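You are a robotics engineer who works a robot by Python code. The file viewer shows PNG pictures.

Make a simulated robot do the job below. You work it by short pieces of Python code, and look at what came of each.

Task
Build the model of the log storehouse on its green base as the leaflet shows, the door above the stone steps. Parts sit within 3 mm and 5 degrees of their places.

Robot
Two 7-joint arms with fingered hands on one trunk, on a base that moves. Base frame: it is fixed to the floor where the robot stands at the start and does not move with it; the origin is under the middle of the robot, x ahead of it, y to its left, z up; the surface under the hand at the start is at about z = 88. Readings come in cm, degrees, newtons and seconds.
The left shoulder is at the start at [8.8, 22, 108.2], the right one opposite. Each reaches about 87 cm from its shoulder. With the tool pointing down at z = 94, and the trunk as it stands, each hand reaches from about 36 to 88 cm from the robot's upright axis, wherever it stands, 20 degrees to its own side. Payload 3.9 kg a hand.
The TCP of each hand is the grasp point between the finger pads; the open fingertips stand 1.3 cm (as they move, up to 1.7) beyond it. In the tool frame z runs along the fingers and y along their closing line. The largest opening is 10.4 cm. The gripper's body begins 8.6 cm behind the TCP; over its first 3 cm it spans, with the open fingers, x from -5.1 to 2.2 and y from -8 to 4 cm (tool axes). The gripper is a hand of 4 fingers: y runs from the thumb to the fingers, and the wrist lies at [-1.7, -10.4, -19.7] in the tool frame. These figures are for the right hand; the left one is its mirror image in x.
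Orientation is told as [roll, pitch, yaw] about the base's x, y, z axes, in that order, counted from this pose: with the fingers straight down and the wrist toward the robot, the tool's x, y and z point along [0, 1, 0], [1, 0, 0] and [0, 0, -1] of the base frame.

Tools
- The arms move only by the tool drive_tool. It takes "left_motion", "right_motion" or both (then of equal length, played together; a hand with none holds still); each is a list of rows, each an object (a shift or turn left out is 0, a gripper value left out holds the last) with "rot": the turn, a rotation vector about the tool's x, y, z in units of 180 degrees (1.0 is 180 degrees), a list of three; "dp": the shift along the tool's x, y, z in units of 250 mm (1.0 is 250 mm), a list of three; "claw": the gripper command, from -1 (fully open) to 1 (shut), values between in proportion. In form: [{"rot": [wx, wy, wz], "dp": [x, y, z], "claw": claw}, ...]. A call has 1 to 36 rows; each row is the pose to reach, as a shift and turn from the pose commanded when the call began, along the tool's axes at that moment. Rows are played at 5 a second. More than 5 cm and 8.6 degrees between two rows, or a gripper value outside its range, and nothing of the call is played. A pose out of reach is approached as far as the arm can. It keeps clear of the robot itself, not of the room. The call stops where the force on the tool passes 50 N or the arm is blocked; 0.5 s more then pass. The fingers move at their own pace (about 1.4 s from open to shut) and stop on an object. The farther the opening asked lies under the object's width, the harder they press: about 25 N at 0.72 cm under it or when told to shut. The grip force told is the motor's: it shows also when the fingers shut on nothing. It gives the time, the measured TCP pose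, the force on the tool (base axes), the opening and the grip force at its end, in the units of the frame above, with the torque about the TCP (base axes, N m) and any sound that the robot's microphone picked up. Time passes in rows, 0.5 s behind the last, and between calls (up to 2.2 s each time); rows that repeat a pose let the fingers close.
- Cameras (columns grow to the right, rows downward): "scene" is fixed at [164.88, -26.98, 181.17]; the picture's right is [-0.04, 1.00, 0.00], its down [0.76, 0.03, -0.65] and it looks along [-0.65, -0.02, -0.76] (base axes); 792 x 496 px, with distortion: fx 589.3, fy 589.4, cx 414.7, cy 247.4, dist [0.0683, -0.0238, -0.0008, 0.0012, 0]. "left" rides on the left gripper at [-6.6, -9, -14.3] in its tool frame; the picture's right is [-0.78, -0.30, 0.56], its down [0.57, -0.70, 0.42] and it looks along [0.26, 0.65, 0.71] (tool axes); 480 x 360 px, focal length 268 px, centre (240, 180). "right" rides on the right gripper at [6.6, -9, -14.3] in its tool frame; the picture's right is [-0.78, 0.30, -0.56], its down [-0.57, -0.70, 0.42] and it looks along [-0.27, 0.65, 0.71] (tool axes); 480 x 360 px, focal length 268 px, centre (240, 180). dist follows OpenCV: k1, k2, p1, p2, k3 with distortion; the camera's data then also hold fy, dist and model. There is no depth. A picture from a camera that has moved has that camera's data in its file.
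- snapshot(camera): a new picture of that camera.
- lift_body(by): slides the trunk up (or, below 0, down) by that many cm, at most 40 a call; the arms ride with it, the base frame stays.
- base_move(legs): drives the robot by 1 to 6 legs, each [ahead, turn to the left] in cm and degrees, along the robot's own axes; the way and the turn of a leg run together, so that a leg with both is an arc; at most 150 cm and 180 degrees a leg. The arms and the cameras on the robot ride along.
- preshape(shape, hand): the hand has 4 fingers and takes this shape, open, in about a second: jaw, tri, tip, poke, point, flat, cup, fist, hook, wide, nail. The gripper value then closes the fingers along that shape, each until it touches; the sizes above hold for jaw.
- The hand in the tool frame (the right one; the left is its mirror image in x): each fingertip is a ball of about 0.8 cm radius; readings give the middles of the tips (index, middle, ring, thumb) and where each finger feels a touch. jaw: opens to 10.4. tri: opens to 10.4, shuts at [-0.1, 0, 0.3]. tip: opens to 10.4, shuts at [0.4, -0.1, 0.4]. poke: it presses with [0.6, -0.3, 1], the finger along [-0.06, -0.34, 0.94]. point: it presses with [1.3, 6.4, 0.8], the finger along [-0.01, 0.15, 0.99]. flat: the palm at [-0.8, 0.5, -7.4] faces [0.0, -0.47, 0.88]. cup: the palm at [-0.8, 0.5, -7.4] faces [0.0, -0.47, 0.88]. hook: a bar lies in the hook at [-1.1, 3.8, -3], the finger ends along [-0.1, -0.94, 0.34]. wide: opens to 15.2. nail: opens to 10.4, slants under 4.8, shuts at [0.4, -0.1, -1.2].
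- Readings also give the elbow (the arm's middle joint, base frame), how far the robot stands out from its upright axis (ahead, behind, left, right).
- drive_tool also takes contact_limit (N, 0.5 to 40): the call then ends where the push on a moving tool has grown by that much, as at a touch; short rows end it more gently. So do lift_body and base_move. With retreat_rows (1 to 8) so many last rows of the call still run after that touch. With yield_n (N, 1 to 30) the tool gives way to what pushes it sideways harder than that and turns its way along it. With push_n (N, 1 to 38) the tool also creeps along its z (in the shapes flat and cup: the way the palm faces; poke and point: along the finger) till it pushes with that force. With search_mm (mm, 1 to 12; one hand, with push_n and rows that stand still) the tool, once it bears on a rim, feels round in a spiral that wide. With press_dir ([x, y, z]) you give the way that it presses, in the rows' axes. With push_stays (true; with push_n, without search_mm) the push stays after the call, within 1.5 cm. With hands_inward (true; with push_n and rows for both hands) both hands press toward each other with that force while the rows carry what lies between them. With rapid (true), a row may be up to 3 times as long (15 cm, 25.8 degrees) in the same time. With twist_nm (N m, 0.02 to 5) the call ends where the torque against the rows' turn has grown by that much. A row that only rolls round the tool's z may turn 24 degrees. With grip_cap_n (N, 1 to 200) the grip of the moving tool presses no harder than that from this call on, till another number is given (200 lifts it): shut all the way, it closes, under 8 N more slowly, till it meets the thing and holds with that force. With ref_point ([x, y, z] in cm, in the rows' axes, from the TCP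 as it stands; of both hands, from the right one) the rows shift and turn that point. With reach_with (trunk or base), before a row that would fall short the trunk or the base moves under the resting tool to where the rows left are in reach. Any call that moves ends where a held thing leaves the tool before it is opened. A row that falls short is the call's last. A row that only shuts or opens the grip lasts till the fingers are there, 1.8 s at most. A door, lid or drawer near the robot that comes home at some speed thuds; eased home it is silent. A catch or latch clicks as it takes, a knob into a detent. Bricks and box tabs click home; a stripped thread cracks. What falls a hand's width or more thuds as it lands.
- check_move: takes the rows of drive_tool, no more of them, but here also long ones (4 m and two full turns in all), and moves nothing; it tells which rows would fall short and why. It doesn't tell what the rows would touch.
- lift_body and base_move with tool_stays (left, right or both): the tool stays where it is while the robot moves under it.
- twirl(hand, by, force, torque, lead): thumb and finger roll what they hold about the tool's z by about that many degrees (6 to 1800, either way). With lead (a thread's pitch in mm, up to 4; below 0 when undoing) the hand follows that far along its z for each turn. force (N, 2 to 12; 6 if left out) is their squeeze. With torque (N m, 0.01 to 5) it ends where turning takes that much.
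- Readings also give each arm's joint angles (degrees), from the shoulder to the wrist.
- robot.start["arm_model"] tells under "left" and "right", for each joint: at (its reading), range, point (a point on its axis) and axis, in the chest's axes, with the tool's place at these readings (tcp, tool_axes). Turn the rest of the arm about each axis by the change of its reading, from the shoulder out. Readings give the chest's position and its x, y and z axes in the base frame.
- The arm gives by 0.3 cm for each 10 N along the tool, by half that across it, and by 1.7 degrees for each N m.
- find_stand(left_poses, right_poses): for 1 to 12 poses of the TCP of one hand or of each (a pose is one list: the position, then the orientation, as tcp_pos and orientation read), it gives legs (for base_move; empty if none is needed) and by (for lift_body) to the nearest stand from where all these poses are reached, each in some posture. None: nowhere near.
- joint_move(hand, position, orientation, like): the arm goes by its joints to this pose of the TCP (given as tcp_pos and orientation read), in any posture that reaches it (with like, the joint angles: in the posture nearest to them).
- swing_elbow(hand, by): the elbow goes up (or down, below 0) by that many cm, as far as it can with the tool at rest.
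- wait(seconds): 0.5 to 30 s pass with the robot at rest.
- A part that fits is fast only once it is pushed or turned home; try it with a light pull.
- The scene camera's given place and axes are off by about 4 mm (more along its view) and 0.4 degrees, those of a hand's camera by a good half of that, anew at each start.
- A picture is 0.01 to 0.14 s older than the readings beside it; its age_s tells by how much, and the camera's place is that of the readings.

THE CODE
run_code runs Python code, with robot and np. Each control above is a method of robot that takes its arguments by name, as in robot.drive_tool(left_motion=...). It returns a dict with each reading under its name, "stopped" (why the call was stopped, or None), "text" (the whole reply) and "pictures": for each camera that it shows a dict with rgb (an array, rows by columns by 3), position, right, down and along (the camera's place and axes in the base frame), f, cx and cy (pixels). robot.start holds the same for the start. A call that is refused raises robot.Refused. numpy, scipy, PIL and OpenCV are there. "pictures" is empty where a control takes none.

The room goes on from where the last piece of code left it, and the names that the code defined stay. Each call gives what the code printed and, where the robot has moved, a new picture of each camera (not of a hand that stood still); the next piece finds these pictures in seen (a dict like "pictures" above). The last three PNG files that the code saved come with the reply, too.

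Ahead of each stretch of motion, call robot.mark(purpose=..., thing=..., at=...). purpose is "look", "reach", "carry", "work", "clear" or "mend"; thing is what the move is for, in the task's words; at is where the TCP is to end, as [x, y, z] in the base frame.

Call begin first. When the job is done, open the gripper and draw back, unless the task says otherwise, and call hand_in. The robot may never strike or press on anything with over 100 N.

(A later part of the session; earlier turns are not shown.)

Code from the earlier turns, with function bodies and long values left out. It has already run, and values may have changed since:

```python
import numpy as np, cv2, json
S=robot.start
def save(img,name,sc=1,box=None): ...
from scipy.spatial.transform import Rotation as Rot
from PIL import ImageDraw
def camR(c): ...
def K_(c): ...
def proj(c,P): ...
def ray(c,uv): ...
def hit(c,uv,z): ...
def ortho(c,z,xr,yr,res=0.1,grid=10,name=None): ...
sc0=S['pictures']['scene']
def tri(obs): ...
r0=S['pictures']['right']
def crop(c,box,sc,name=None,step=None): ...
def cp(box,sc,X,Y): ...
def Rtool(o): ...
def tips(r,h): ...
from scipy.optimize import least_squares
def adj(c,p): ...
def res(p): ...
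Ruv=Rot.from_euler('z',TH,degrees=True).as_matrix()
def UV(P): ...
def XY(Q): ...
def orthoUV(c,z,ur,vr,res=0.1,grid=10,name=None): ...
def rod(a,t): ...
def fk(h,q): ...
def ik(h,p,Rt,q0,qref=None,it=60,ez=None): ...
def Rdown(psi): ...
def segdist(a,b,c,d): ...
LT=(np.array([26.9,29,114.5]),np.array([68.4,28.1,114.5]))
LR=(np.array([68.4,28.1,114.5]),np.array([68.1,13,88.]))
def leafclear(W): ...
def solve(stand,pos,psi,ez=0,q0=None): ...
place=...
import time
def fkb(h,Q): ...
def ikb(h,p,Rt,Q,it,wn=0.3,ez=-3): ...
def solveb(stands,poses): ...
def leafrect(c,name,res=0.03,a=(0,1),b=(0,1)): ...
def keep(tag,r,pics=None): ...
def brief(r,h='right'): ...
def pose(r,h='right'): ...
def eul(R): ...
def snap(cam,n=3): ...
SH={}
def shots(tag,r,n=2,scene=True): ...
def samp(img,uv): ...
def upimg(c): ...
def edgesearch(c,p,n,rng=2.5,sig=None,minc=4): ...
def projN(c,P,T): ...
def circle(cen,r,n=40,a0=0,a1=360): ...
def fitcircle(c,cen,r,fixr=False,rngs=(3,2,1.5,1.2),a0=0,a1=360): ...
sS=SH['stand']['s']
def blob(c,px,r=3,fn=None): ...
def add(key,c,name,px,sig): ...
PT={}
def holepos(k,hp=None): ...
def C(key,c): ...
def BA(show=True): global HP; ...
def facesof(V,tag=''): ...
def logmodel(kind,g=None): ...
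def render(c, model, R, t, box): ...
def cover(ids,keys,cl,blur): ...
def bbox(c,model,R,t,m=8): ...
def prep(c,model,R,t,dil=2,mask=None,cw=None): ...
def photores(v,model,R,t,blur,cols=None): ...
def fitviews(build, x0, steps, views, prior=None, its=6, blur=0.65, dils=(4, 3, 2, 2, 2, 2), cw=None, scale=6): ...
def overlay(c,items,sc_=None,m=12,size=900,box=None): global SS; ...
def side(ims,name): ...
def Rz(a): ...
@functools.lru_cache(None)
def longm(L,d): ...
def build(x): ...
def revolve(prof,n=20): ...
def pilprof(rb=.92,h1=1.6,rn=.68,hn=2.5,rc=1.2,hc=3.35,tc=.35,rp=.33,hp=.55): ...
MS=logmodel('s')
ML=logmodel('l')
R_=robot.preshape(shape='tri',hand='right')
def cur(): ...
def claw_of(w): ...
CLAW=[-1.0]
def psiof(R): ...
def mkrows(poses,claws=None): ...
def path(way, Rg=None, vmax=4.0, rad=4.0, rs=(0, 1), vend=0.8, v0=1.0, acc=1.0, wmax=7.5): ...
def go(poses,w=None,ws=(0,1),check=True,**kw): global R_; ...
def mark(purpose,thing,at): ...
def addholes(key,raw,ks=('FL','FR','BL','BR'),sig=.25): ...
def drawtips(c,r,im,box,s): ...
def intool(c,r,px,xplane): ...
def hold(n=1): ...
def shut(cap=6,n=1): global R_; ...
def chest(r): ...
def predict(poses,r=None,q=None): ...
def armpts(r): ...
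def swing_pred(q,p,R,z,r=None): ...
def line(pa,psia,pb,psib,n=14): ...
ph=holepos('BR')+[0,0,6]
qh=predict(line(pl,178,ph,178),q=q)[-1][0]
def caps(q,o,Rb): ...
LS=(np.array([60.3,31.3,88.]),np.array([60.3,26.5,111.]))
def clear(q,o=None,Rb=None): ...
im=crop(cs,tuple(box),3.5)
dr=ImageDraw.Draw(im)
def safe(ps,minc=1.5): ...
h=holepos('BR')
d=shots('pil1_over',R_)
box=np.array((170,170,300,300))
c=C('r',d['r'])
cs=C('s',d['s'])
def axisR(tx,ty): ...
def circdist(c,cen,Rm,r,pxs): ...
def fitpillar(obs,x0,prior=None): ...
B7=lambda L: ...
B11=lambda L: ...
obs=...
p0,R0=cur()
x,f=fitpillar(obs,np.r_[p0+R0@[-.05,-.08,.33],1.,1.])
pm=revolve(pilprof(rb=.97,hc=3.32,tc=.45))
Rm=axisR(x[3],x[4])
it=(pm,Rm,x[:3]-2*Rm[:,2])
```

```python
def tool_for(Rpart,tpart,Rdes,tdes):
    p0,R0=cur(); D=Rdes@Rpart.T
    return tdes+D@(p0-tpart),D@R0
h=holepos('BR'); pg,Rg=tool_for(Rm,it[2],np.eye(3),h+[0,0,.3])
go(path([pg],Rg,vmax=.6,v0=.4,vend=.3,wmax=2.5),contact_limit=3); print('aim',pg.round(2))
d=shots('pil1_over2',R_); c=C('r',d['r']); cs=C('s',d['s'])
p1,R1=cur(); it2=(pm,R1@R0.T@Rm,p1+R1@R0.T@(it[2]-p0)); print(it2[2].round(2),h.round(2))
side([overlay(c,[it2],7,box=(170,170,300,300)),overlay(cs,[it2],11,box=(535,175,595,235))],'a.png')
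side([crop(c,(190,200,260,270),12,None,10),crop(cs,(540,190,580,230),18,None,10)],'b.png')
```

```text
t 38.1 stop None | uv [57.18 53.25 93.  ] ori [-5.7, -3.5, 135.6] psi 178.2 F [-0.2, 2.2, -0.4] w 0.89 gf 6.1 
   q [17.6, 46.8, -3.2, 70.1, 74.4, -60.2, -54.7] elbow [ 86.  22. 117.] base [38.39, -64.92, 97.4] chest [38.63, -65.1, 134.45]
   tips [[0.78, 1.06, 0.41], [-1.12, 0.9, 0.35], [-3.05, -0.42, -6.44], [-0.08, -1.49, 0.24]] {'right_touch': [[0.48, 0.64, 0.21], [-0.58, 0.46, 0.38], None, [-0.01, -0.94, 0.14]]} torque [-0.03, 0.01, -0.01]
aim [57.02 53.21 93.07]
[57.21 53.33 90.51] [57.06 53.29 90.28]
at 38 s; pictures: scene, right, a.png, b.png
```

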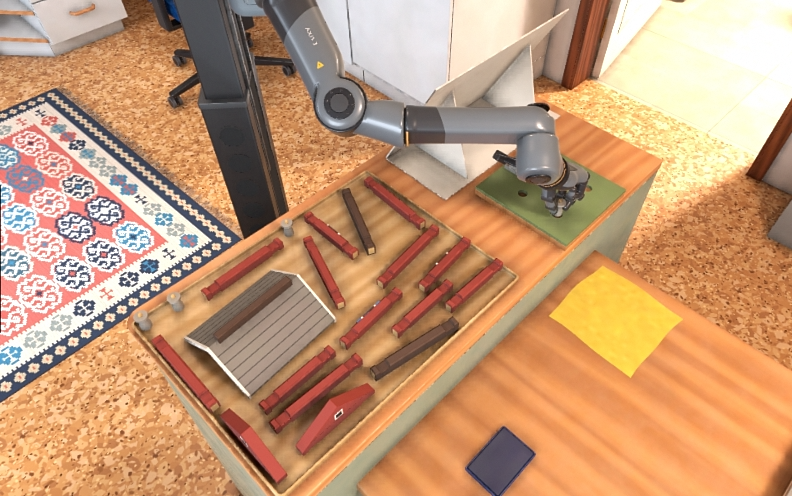

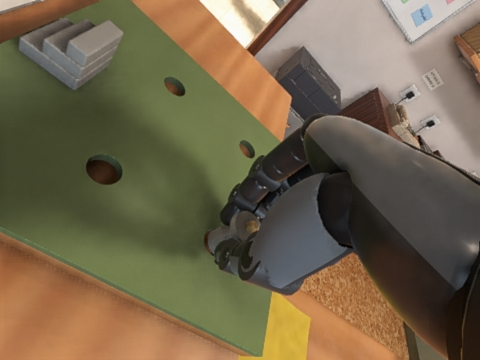

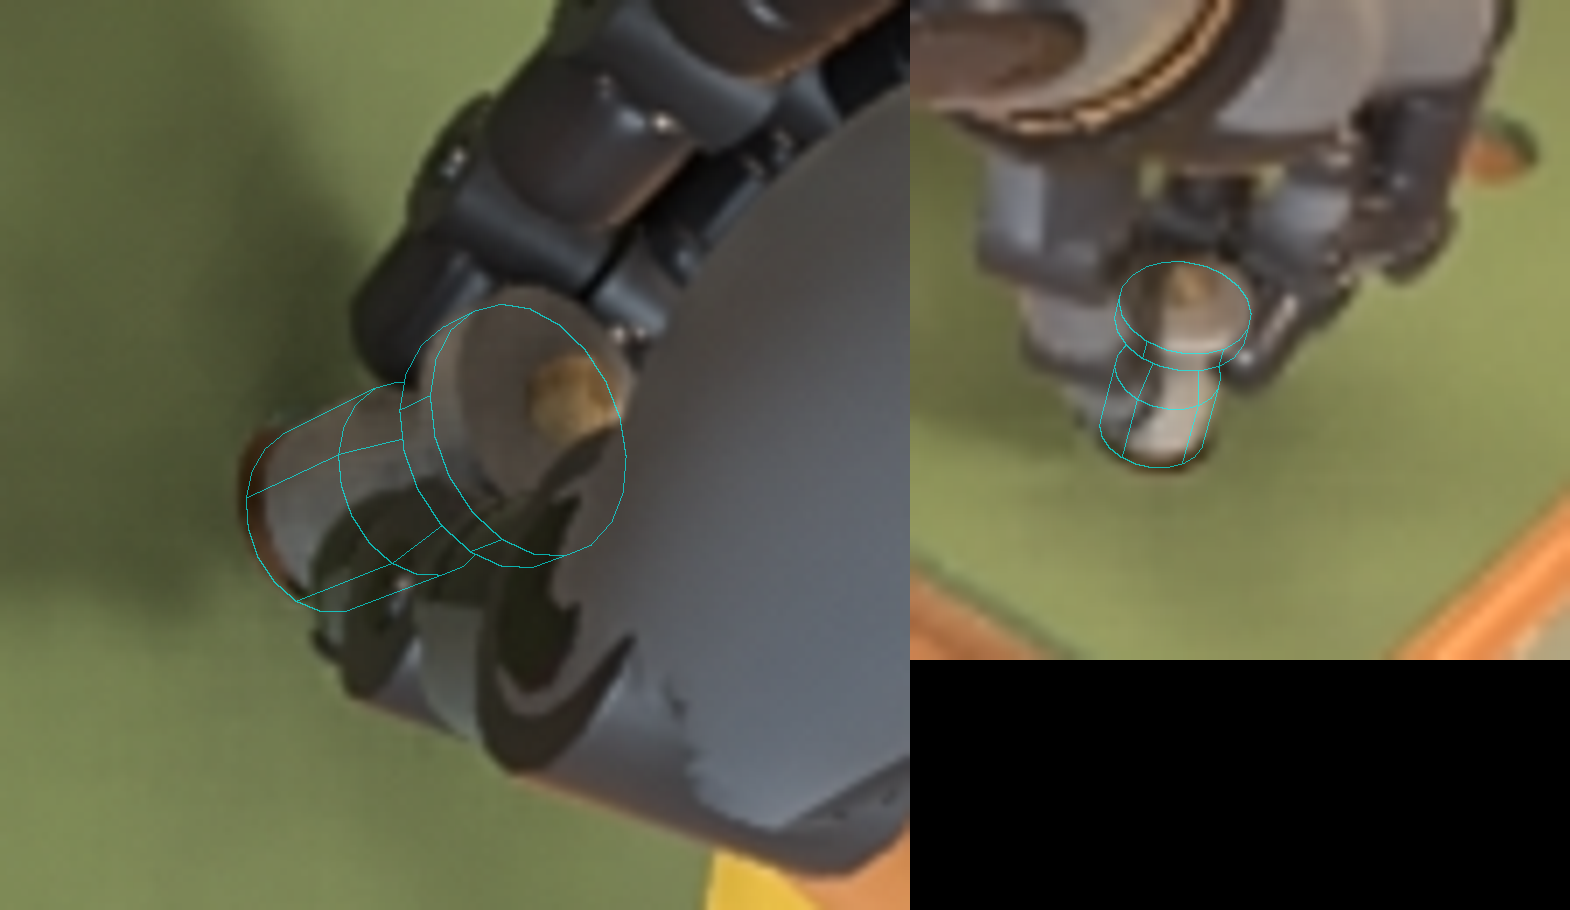

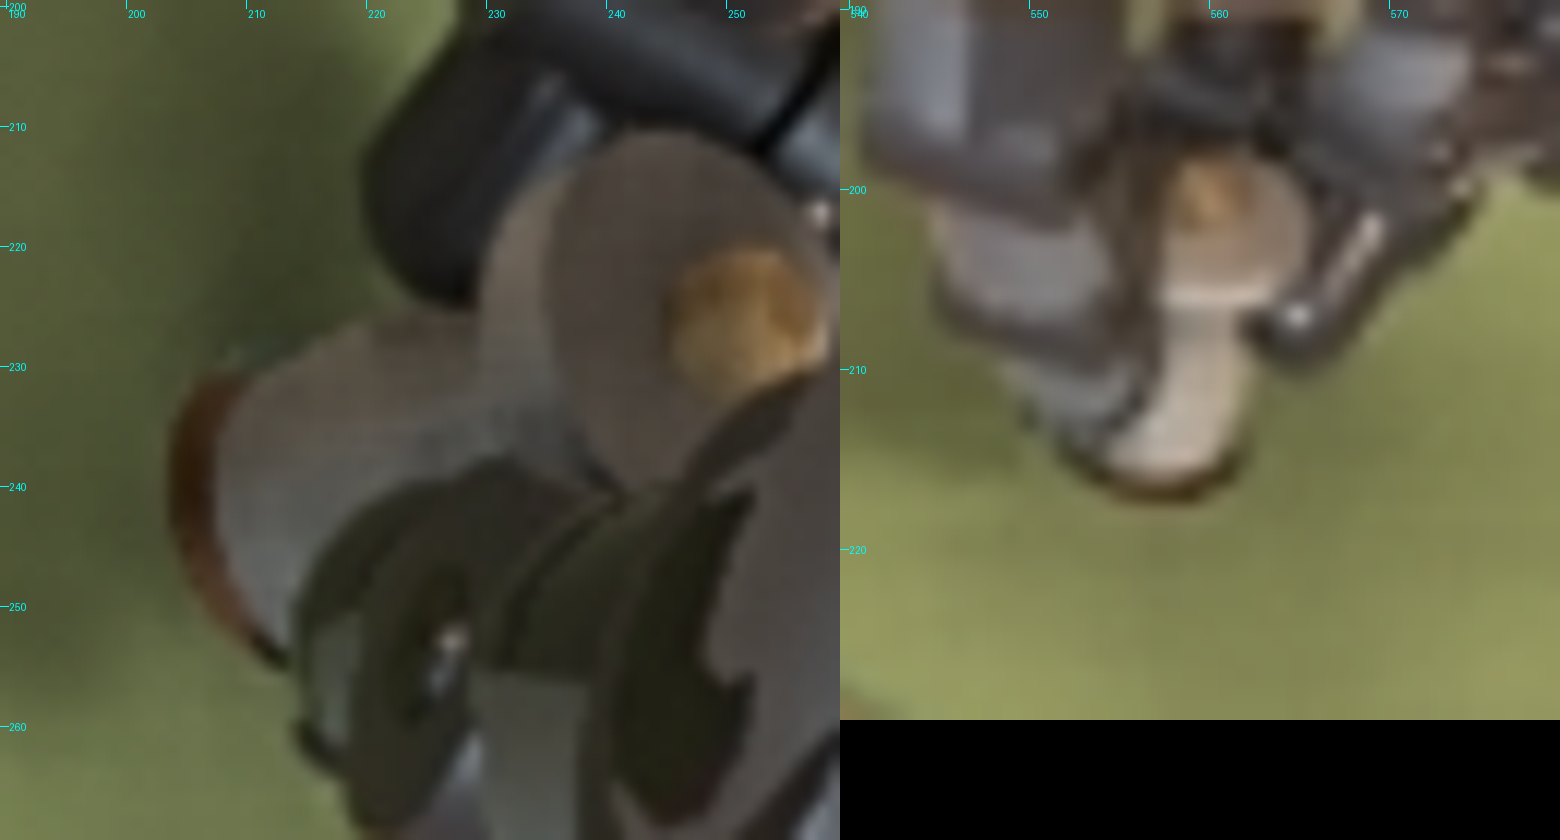

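```python
def relcam(raw,r):
    p,R=pose(r); return R.T@(raw['position']-p),R.T@camR(raw).T
ms=[relcam(r0,S)]+[relcam(v['r'],v['read']) for v in SH.values()]
Rm0=ms[0][1]
for k,m in zip(['start']+list(SH),ms): print(k,m[0].round(2),np.degrees(Rot.from_matrix(m[1]@Rm0.T).as_rotvec()).round(2))
print(SH['pil1_over2']['read']['pictures'].keys(), seen['right']['position'], d['r']['position'], seen['right']['along'], d['r']['along'])
print(robot.check_move(right_motion=[{'dp':[0,0,0]}])['text'], tips(R_,'right').round(2))
```

```text
start [  6.72  -8.99 -14.27] [-0. -0. -0.]
stand [  6.53  -8.95 -14.34] [-0.03  0.1   0.  ]
pil1_hover [  6.64  -9.11 -14.36] [-0.11  0.06 -0.03]
pil1_down [  6.67  -9.03 -14.39] [-0.03  0.15  0.07]
pil1_grip [  6.66  -9.04 -14.39] [-0.04  0.13  0.06]
pil1_over [  6.62  -9.08 -14.17] [-0.14  0.2   0.15]
pil1_over2 [  6.58  -8.94 -14.53] [-0.04  0.36  0.09]
dict_keys([]) [ 79.52 -12.02 106.23] [ 79.52 -12.02 106.23] [-0.2588  0.7192 -0.6448] [-0.2588  0.7192 -0.6448]
every row is in reach
right fingertips at the last pose, as now bent (base frame): [[76.8, 0.8, 92.7], [78.3, 2.0, 92.8], [80.4, 1.7, 99.8], [79.2, -0.5, 92.8]] [[76.84  0.76 92.58]
 [78.28  1.98 92.82]
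 [80.4   1.65 99.67]
 [79.25 -0.44 92.68]]
at 38 s; pictures: scene
```

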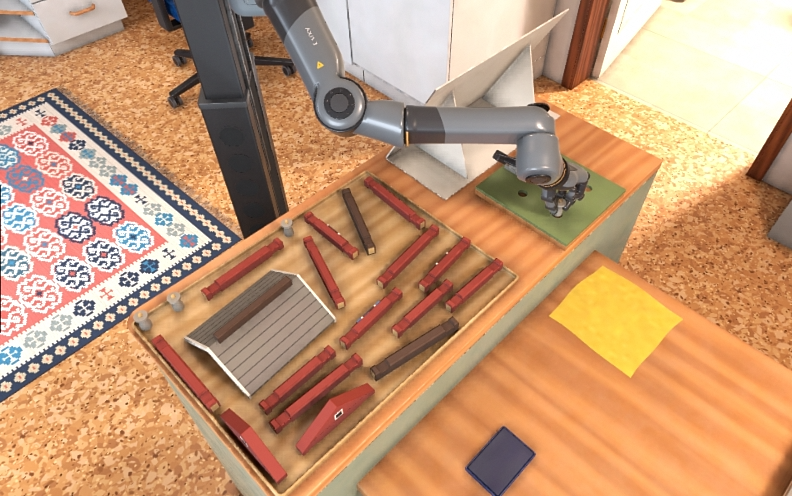

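```python
MT=np.mean([m[0] for m in ms],0); MR=Rot.from_matrix([m[1] for m in ms]).mean().as_matrix(); print(MT)
def tcp_of(raw):
    R=Rot.from_matrix(camR(raw).T@MR.T).as_matrix(); return UV(raw['position']-R@MT),Ruv.T@R
def cur(): return tcp_of(robot.snapshot(camera='right')['pictures']['right'])
def inhand(raw,Rp,tp):
    p,R=tcp_of(raw); return R.T@Rp,R.T@(tp-p)
def carried(raw,ih):
    p,R=tcp_of(raw) if isinstance(raw,dict) else raw; return R@ih[0],p+R@ih[1]
ih=inhand(SH['pil1_over']['r'],Rm,it[2]); Rn,tn=carried(d['r'],ih); print(ih[1].round(2),tn.round(2),Rn[:,2].round(3),h.round(2),cur()[0].round(2))
# refit with both stops
B12=lambda L:[cp((190,200),12,*p) for p in L]; B18=lambda L:[cp((540,190),18,p[0]-840,p[1]) for p in L]
obs=[(c,3.32,1.2,B12([(670,128),(600,150),(548,240),(545,310),(570,410),(610,485),(750,160),(815,230)])),(c,0.0,.97,B12([(214,490),(222,430),(222,570),(255,630)])),(c,3.75,0,B12([(748,322)])),
     (cs,3.75,0,B18([(1212,192)])),(cs,0,.97,B18([(1165,484),(1125,473),(1210,470)])),(cs,3.32,1.2,B18([(1310,225),(1280,275),(1225,292),(1285,172)]))]
x,f=fitpillar(obs,np.r_[tn+2*Rn[:,2],1.,1.]); Rm2=axisR(x[3],x[4]); print(x.round(2),f.round(1),'foot',(x[:3]-2*Rm2[:,2]).round(2))
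print('hole rim in hand cam',circdist(c,h,np.eye(3),1.03,np.array(B12([(167,490),(185,410),(190,580),(235,635)]))).round(1))
print('hole rim in scene',circdist(cs,h,np.eye(3),1.03,np.array(B18([(1165,503),(1250,450),(1060,445)]))).round(1))
```

```text
[  6.63038485  -9.02063449 -14.34869948]
[ 0.17 -0.14  2.3 ] [57.12 53.29 90.84] [-0.  0.  1.] [57.06 53.29 90.28] [57.12 53.24 93.15]
[ 5.717e+01  5.331e+01  9.281e+01 -1.640e+00 -6.000e-02] [ 0.6 -0.1 -0.4 -0.4 -0.2  0.2  0.7  0.5 -0.4 -0.1  0.3  0.5  1.3 -0.4
  0.3 -0.4  0.4  0.1  0.2 -0.4 -0.   0.3 -0.1  0.2  0.1 -0.1] foot [57.23 53.32 90.81]
hole rim in hand cam [-0.8 -0.6 -1.  -1.3]
hole rim in scene [-0.1  0.6  0. ]
at 38 s; pictures: none, as the robot has not moved
```

```python
p0,R0=cur(); mark('carry','first pillar',p0+[-.1,0,-1.2])
go([(p0+[-.1,0,-z],R0) for z in(.2,.45,.7,.95,1.15,1.3)],contact_limit=3)
d=shots('pil1_in',R_); print(cur()[0].round(2),(cur()[0]-p0).round(2))
c=C('r',d['r']); cs=C('s',d['s']); side([crop(c,(190,200,260,270),12,None,10),crop(cs,(540,190,580,230),18,None,10)],'b.png')
```

```text
t 39.5 stop None | uv [56.99 53.32 91.9 ] ori [-5.8, -3.5, 135.6] psi 178.2 F [0.2, -0.3, 1.6] w 0.9 gf 6.3 
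   q [18.4, 45.8, -3.7, 67.9, 74.4, -59.2, -56.3] elbow [ 86.  22. 116.] base [38.39, -64.92, 97.4] chest [38.61, -65.13, 134.45]
   tips [[0.78, 1.06, 0.41], [-1.12, 0.9, 0.35], [-3.05, -0.42, -6.44], [-0.08, -1.49, 0.24]] {'right_touch': [[0.38, 0.54, 0.32], [-0.69, 0.49, 0.36], None, [0.01, -0.91, 0.15]]} torque [0.0, 0.04, -0.01]
[56.98 53.34 91.85] [-0.13  0.11 -1.3 ]
at 40 s; pictures: scene, right, b.png
```

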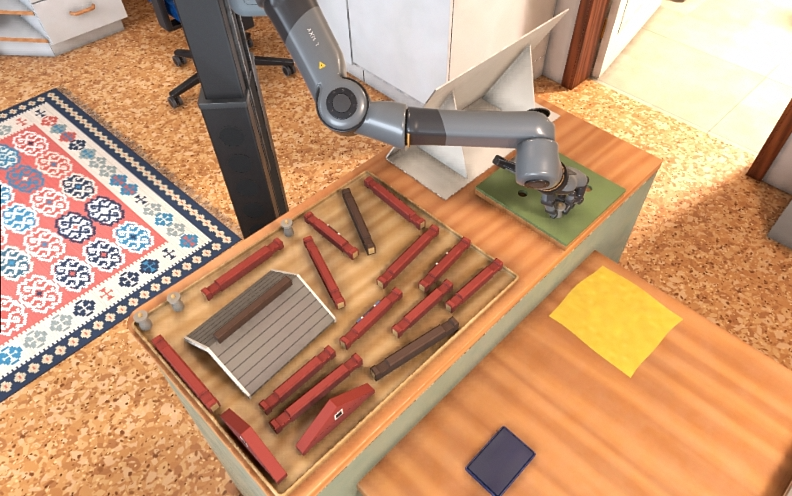

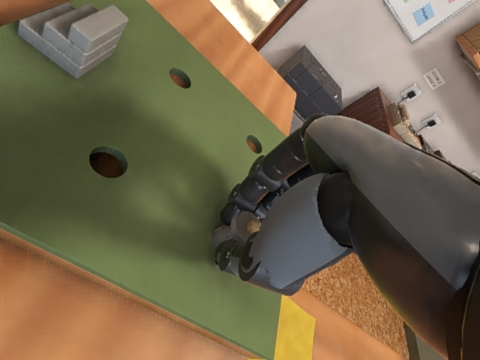

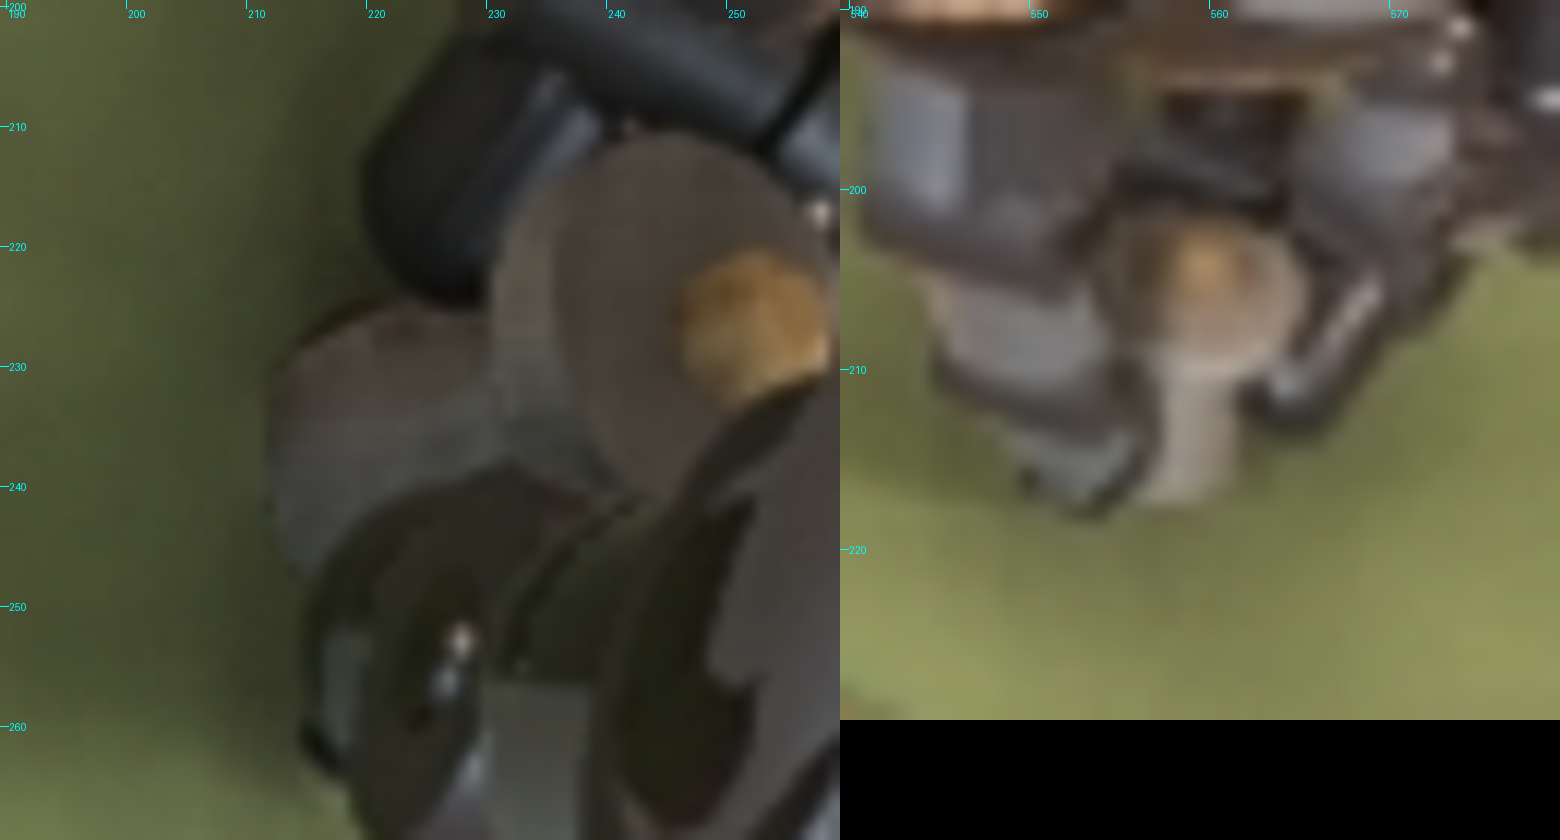

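```python
def drawpts(im,c,box,s,P,col=(0,255,255)):
    dr=ImageDraw.Draw(im)
    for p in (proj(c,XY(P))+.5-np.array(box[:2]))*s: dr.ellipse([p[0]-1.5,p[1]-1.5,p[0]+1.5,p[1]+1.5],fill=col)
    return im
box=(80,135,135,190); im=crop(c,box,14)
drawpts(im,c,box,14,circle(holepos('FR'),1.03,36)[0]); drawpts(im,c,box,14,circle(holepos('FR')-[0,0,.6],1.03,36)[0],(255,255,0)); drawpts(im,c,box,14,circle(holepos('FR')-[0,0,.8],1.03,36)[0],(255,0,255))
side([im,crop(c,(10,0,140,90),6,None,10)],'a.png')
```

```text
at 40 s; pictures: a.png
```

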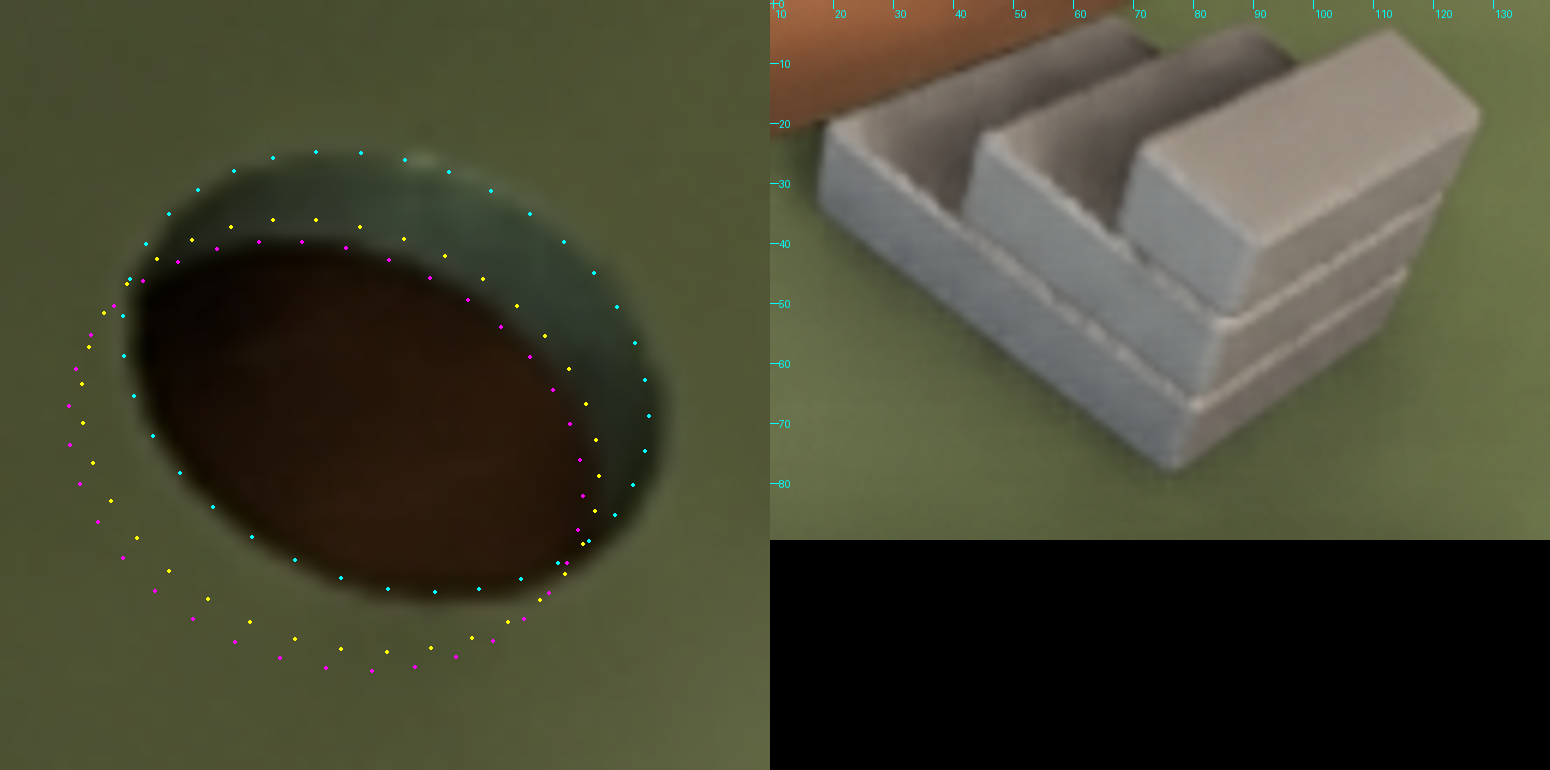

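```python
ZF=88.6; ZL=ZF+1.1
cs0=C('s',sc0)
PARTS={'shortA':('s',82.8,52.7,0.2),'shortB':('s',93.5,49.2,1),'shortC':('s',118.5,44,1),'doorM':('s',82.8,44.9,6.5),'doorT':('s',101.5,43.8,4.5),'doorB':('s',93.8,22.8,90),
'longA':('l',86.4,38.7,6.9),'longB':('l',78.4,25.7,86.5),'longC':('l',101,29.2,71),'longD':('l',111.3,17.5,2),'longE':('l',118,48.2,-1),'longF':('l',131.5,29,90),
'sillA':('l',87,24,65),'sillB':('l',100.5,54,-10)}
POS={}
def fitflat(kind,x0,views,z=None,its=6):
    m=MS if kind=='s' else ML
    b=lambda x:[(m,Rz(x[2]),np.array([x[0],x[1],ZL if z is None else z]))]*len(views)
    x,sd,rms=fitviews(b,x0,[.06,.06,.5],views,its=its); return x,rms,b(x)[0]
t0=time.time(); items=[]
for k,(kind,u,v,a) in PARTS.items():
    x,rms,it_=fitflat(kind,[u,v,a],[(cs0,None)]); POS[k]=x; items.append(it_); print(k,x.round(2),round(rms,1))
print(time.time()-t0)
for k,px in {'pil2':(285.3,222.8),'pil3':(173.3,297.5),'pil4':(140.3,316)}.items():
    x,m,_=fitcircle(cs0,UV(hit(cs0,px,91.9)),1.2,True,rngs=(1.5,1.2,1),a0=-200,a1=20); POS[k]=np.array([x[0],x[1],0]); print(k,x.round(2),m); items.append((pm,np.eye(3),np.array([x[0],x[1],ZF])))
overlay(cs0,items,4,box=(125,165,510,440)).save('a.png')
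```

```text
shortA [82.89 52.75 -0.14] 1.9
shortB [93.61 49.36  1.32] 1.9
shortC [118.69  44.33   0.76] 1.9
doorM [83.06 45.23  5.7 ] 2.0
doorT [101.73  44.17   4.55] 2.0
doorB [93.88 23.47 89.96] 2.0
longA [86.49 38.64  6.56] 1.9
longB [78.19 25.86 86.75] 2.1
longC [100.99  29.65  71.13] 1.8
longD [111.22  17.86   1.6 ] 2.0
longE [117.88  48.49  -1.66] 2.0
longF [131.38  29.62  89.69] 2.1
sillA [87.13 24.22 65.38] 1.8
sillB [100.61  54.24 -10.17] 1.8
9.258297204971313
pil2 [99.09 15.96  1.2 ] 0.19392249076843862
pil3 [124.78  16.12   1.2 ] 0.06883182140033839
pil4 [130.95  15.59   1.2 ] 0.12023763332323509
at 40 s; pictures: a.png
```

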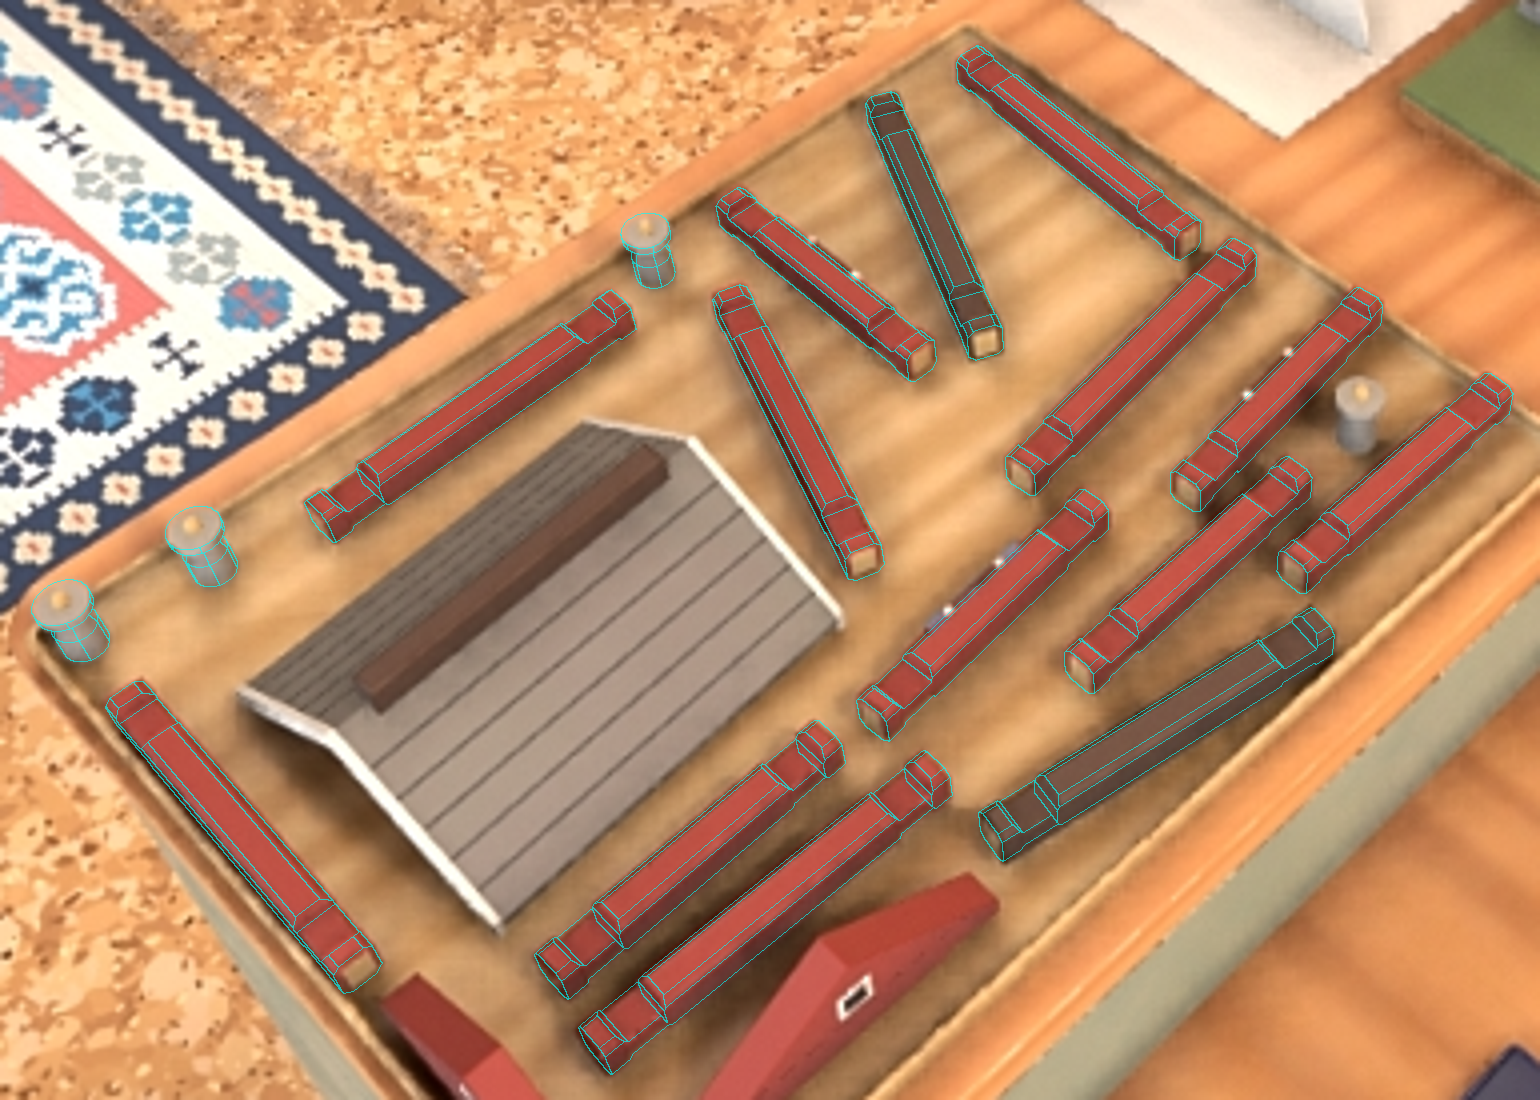

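```python
def sim(q,p,psi,wps,o=None,Rb=None,n=12):
    if o is None: o,Rb=chest(R_)
    emax=0; cl=99; dq=0; p=np.array(p,float)
    for pw,ps_ in wps:
        m=max(3,int(max(np.linalg.norm(np.array(pw)-p)/4,abs(ps_-psi)/7)))
        for pp,RR in line(p,psi,pw,ps_,m):
            q2,e,P=ik('right',Rb.T@(pp-o),Rb.T@RR,q,it=10); dq=max(dq,np.abs(q2-q).max()); q=q2; emax=max(emax,e)
            if pp[0]<85: cl=min(cl,clear(q,o,Rb))
        p,psi=np.array(pw,float),ps_
    return q,round(emax,1),round(cl,1),round(dq)
p0,R0=cur(); q0=np.array(R_['right_joint angles'])
for k,psi in(('pil2',135),('pil2',160),('pil3',135),('pil3',100),('pil4',135),('pil4',100)):
    g=np.r_[POS[k][:2],90.9]
    q,e,cl,dq=sim(q0,p0,178,[(p0+[0,0,7],178),(np.r_[g[0]-8,g[1]+6,101],psi),(g+[0,0,6],psi),(g,psi)])
    ck=robot.check_move(right_motion=mkrows([(p0+[0,0,7],Rdown(178)),(np.r_[g[0]-8,g[1]+6,101],Rdown(psi)),(g+[0,0,6],Rdown(psi)),(g,Rdown(psi))]))
    print(k,psi,q.round(0),e,cl,dq,ck['text'][:300].split('right fingertips')[0])
```

```text
pil2 135 [-59. -15.  50. 131.  71. -70. -64.] 8.2 6.5 14 right hand would fall short: row 2, 3, 4 (row 2: joint 1, 4 at its end (1 is at the shoulder); short by 7.5 cm and 7.0 degrees; another posture of the arm reaches the last pose; with reach_with the robot looks for a place from which the rows are in reach)

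pil2 160 [-59.  -3.  50. 125.  81. -80. -81.] 0.4 6.8 13 every row is in reach

pil3 135 [-57.  19.  68.  74.  97. -81. -91.] 0.1 6.8 11 every row is in reach

pil3 100 [-58.   5.  69.  92.  86. -61. -57.] 0.2 6.8 12 every row is in reach

pil4 135 [ -53.   34.   70.   45.   99.  -86. -105.] 0.1 6.8 12 every row is in reach

pil4 100 [-56.  15.  73.  73.  92. -65. -66.] 0.1 6.8 11 every row is in reach
at 40 s; pictures: scene
```

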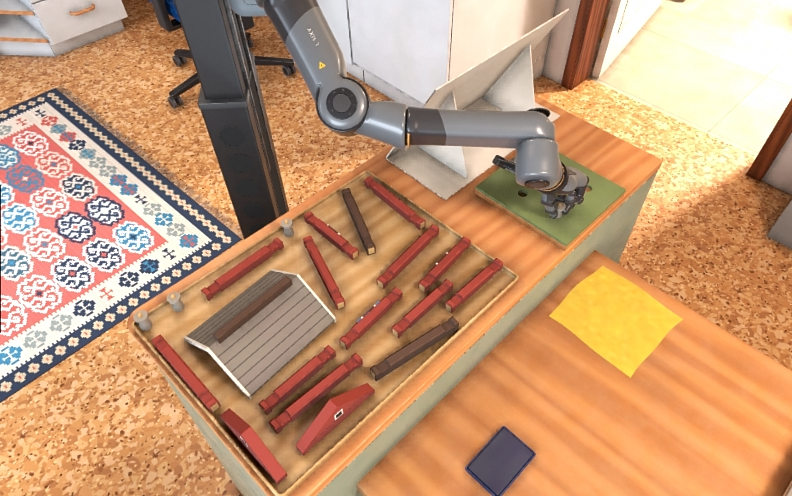

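```python
def gow(poses,ws,**kw):
    # ws: opening (cm) for each row
    global R_
    rows=mkrows(poses,[claw_of(w) for w in ws]); ck=robot.check_move(right_motion=rows)
    if 'every row is in reach' not in ck['text']: raise RuntimeError(ck['text'])
    R_=robot.drive_tool(right_motion=rows,**kw); CLAW[0]=claw_of(ws[-1]); brief(R_)
    print('   tips',R_['right_fingertips'],{k:v for k,v in R_.items() if any(s in k for s in('sound','touch','heard'))})
def letgo(w,up,n=2,**kw):
    p0,R0=cur(); mark('clear',THING[0],p0+[0,0,up])
    ps=[(p0,R0)]*n+path([p0+[0,0,up]],vmax=2.5,v0=.5,vend=1.5); gow(ps,[w]*len(ps),**kw)
THING=['first pillar']
p0,R0=cur(); Rg=Rdown(160); g=np.r_[POS['pil2'][:2],ZF+2.35]-Rg@[-.05,-.08,0]
ps=[(p0,R0)]*2+path([p0+[0,0,8],[85,31,100],g+[0,0,7.5],g+[0,0,4.5]],Rg,v0=.5,rs=(.08,.85),rad=5)
safe(ps); mark('reach','second pillar',g); gow(ps,[3.4]*len(ps))
d=shots('pil2_hover',R_)
```

```text
pred q [-62.  -3.  53. 131.  85. -83. -77.] err 0.1 clear 7.2 rows 21 max dq 10.0
t 45.2 stop None | uv [98.74 15.75 95.53] ori [0.0, 0.2, 117.5] psi 160.1 F [-0.1, -0.7, -0.3] w 3.34 gf 0.0 
   q [-64.3, -1.9, 52.2, 131.9, 85.8, -81.3, -76.5] elbow [100. -20. 120.] base [38.39, -64.92, 97.4] chest [38.59, -65.07, 134.47]
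   tips [[0.91, 2.47, 0.36], [-1.13, 2.49, 0.36], [-2.99, -0.64, -5.42], [0.01, -2.6, 0.27]] {}
at 45 s; pictures: scene, right
```

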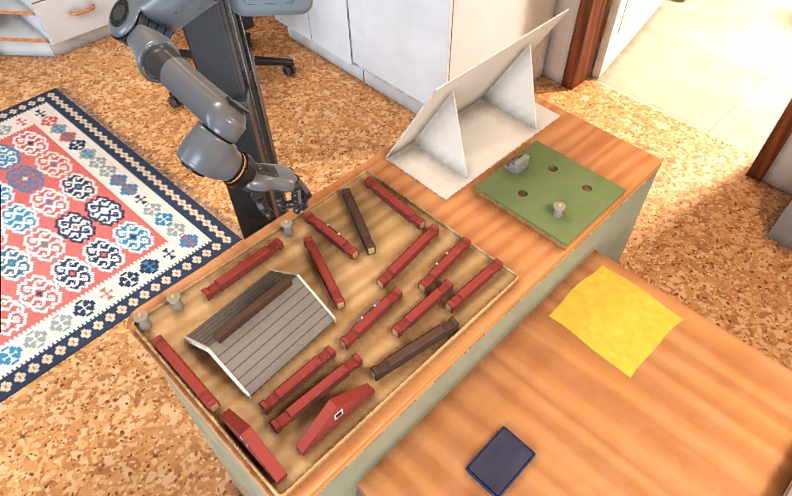

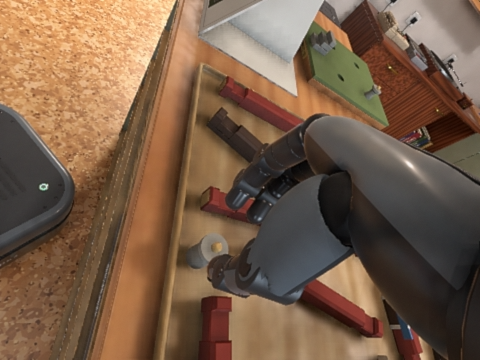

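```python
c=C('r',d['r']); cs=C('s',d['s']); print('tcp',cur()[0].round(2),'aim',(g+[0,0,4.5]).round(2))
def capfit(key,raw,guess,z=91.9,a0=0,a1=360,rngs=(4,3,2,1.5,1.2)):
    c=C(key,raw); x,m,px=fitcircle(c,[guess[0],guess[1],z],1.2,True,rngs=rngs,a0=a0,a1=a1); return x,m,px
x,m,px=capfit('r',d['r'],POS['pil2']); print(x,m); add('r',d['r'],'cap2',px,.4)
xs,m,pxs=capfit('s',sS,POS['pil2'],a0=-200,a1=20,rngs=(1.5,1.2,1)); print(xs,m); add('s',sS,'cap2',pxs,.35)
BA(); print(PT['cap2']); c=C('r',d['r']); cs=C('s',d['s'])
side([overlay(c,[(pm,np.eye(3),np.r_[PT['cap2'][:2],PT['cap2'][2]-3.32])],8,box=(170,200,260,290)),overlay(cs,[(pm,np.eye(3),holepos('BR')-[0,0,.7])],16,box=(545,190,575,225))],'a.png')
print(UV(hit(c,[(74,190),(68,215),(55,232)],22)))
```

```text
tcp [98.92 15.8  95.71] aim [99.   15.94 95.45]
[99.01666936 16.11506271  1.20011307] 0.09108340095935656
[99.0633726  15.99972822  1.19992831] 0.12496668644139086
cost 9.2 n 69
s [ 0.25  0.09  0.57  0.32 -0.26 -0.13] +- [0.3  0.31 0.26 0.14 0.14 0.1 ]
r [-0.03  0.01 -0.12  0.24  0.03 -0.24] +- [0.1  0.11 0.15 0.11 0.12 0.14]
l [-0.01 -0.04 -0.1  -0.07  0.05 -0.09] +- [0.14 0.16 0.15 0.17 0.18 0.16]
house [5.157e+01 4.879e+01 9.030e+01 4.000e-02] +- [0.13 0.08 0.12 0.13]
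outliers []
[99.06614217 16.06086775 91.9962803 ]
[[66.40483704  3.650087   22.        ]
 [74.45707362  4.45653196 22.        ]
 [79.95366735  2.92113549 22.        ]]
at 45 s; pictures: a.png
```

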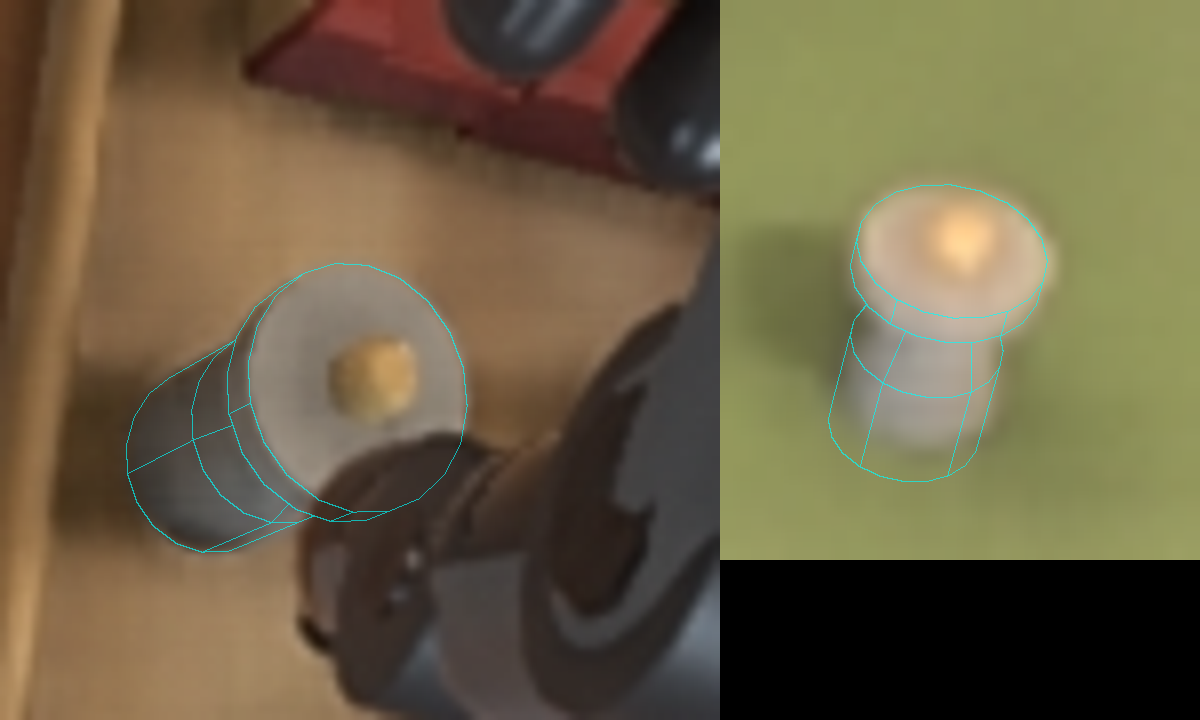

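```python
def grasp(g,Rg,cap=6,vmax=1.6,via=None,**kw):
    global R_
    ps=path(([via] if via is not None else [])+[g],Rg,vmax=vmax,vend=.4,v0=.8,rs=(0,.6),rad=1.5); rows=mkrows(ps+[ps[-1]],[CLAW[0]]*len(ps)+[1.0])
    ck=robot.check_move(right_motion=rows)
    if 'every row is in reach' not in ck['text']: raise RuntimeError(ck['text'])
    R_=robot.drive_tool(right_motion=rows,grip_cap_n=cap,**kw); CLAW[0]=1.0; brief(R_)
    print('   tips',R_['right_fingertips'],{k:v for k,v in R_.items() if any(s in k for s in('sound','touch','heard'))}); print('   at',cur()[0].round(2),'aim',np.round(g,2))
g=np.r_[PT['cap2'][:2],ZF+2.4]-Rg@[-.05,-.05,0]
grasp(g,Rg)
d=shots('pil2_grip',R_); c=C('r',d['r'])
side([overlay(c,[(pm,np.eye(3),np.r_[PT['cap2'][:2],PT['cap2'][2]-3.32])],10,box=(195,195,270,270))],'a.png')
```

```text
t 47.6 stop None | uv [98.95 16.03 91.02] ori [0.0, 0.3, 117.5] psi 160.1 F [0.4, 0.4, 1.1] w 0.75 gf 6.2 
   q [-60.9, -1.6, 48.0, 125.6, 81.4, -78.2, -80.2] elbow [ 99. -19. 119.] base [38.39, -64.92, 97.4] chest [38.58, -65.1, 134.46]
   tips [[0.7, 0.67, 0.47], [-1.07, 1.24, 0.42], [-3.01, -0.68, -5.5], [0.06, -1.38, 0.26]] {'right_touch': [[0.16, 0.37, 0.22], [-0.89, 0.72, 0.41], None, [-0.25, -0.86, 0.19]]}
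   at [98.88 16.03 91.02] aim [99.   16.03 91.  ]
at 48 s; pictures: scene, right, a.png
```

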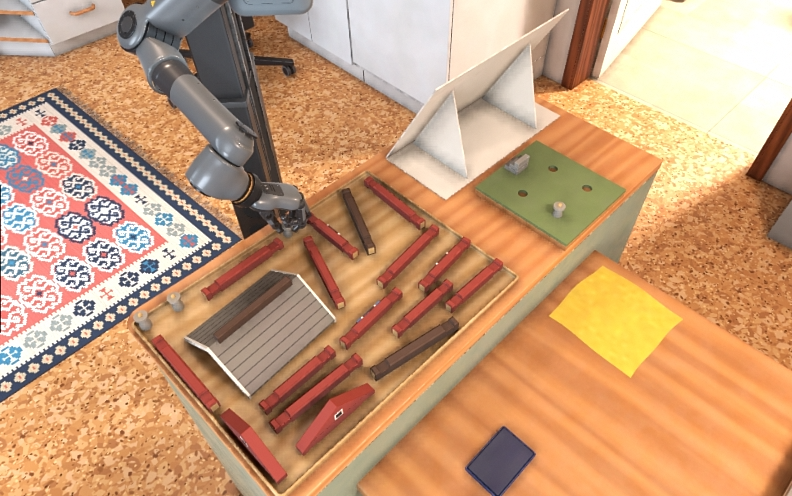

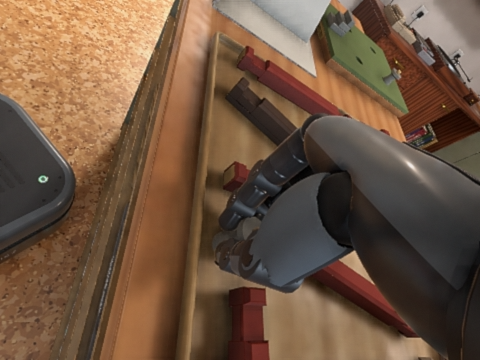

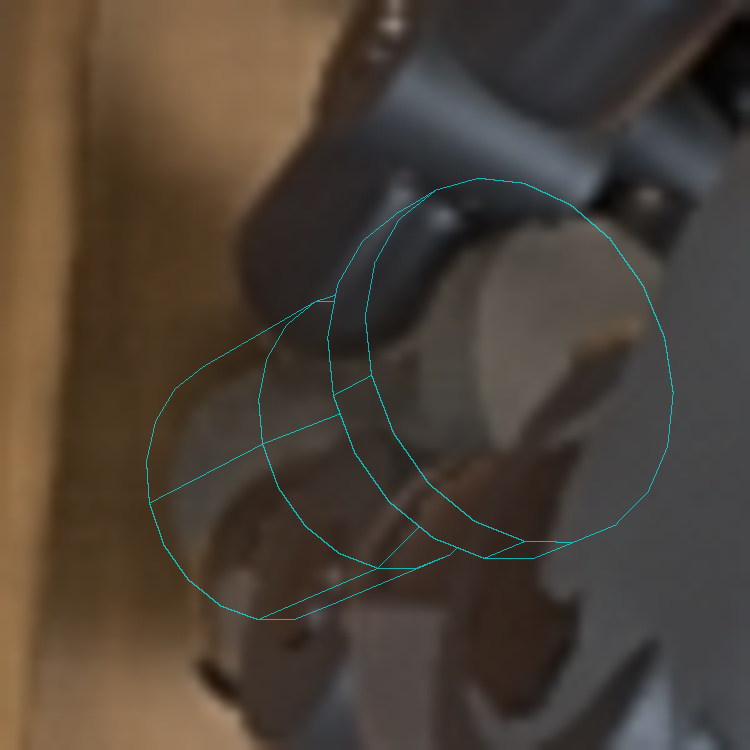

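```python
THING[0]='second pillar'
h=holepos('FR'); p0,R0=cur()
mark('carry',THING[0],h+[0,0,1.6])
Rg=Rdown(190)
ps=safe(path([p0+[0,0,5.5],[88,30,98.5],h+[3,0,7.5],h+[0,-.2,3.9]],Rg,rad=4,rs=(.05,.85),v0=.6))
go(ps)
d=shots('pil2_over',R_); c=C('r',d['r']); cs=C('s',d['s']); print(cur()[0])
side([crop(c,(195,195,270,270),11,None,10),crop(cs,(503,168,548,208),16,None,10)],'a.png')
```

```text
pred q [ 10.  40.   5.  87.  68. -77. -54.] err 0.0 clear 4.0 rows 18 max dq 7.0
t 51.9 stop None | uv [57.3  44.34 94.09] ori [0.0, -0.2, 147.0] psi 189.6 F [-0.4, 0.0, -0.1] w 0.62 gf 6.0 
   q [9.9, 39.6, 4.8, 86.3, 68.4, -76.9, -53.9] elbow [ 88.  19. 114.] base [38.39, -64.92, 97.4] chest [38.59, -65.1, 134.52]
   tips [[0.7, 0.67, 0.47], [-1.07, 1.24, 0.42], [-3.09, -0.42, -6.38], [0.06, -1.38, 0.26]] {'right_touch': [[0.26, 0.37, 0.18], [-0.94, 0.67, 0.45], None, [-0.27, -0.73, 0.28]]} torque [0.02, 0.0, 0.0]
[57.18087535 44.35702878 93.97182302]
at 52 s; pictures: scene, right, a.png
```

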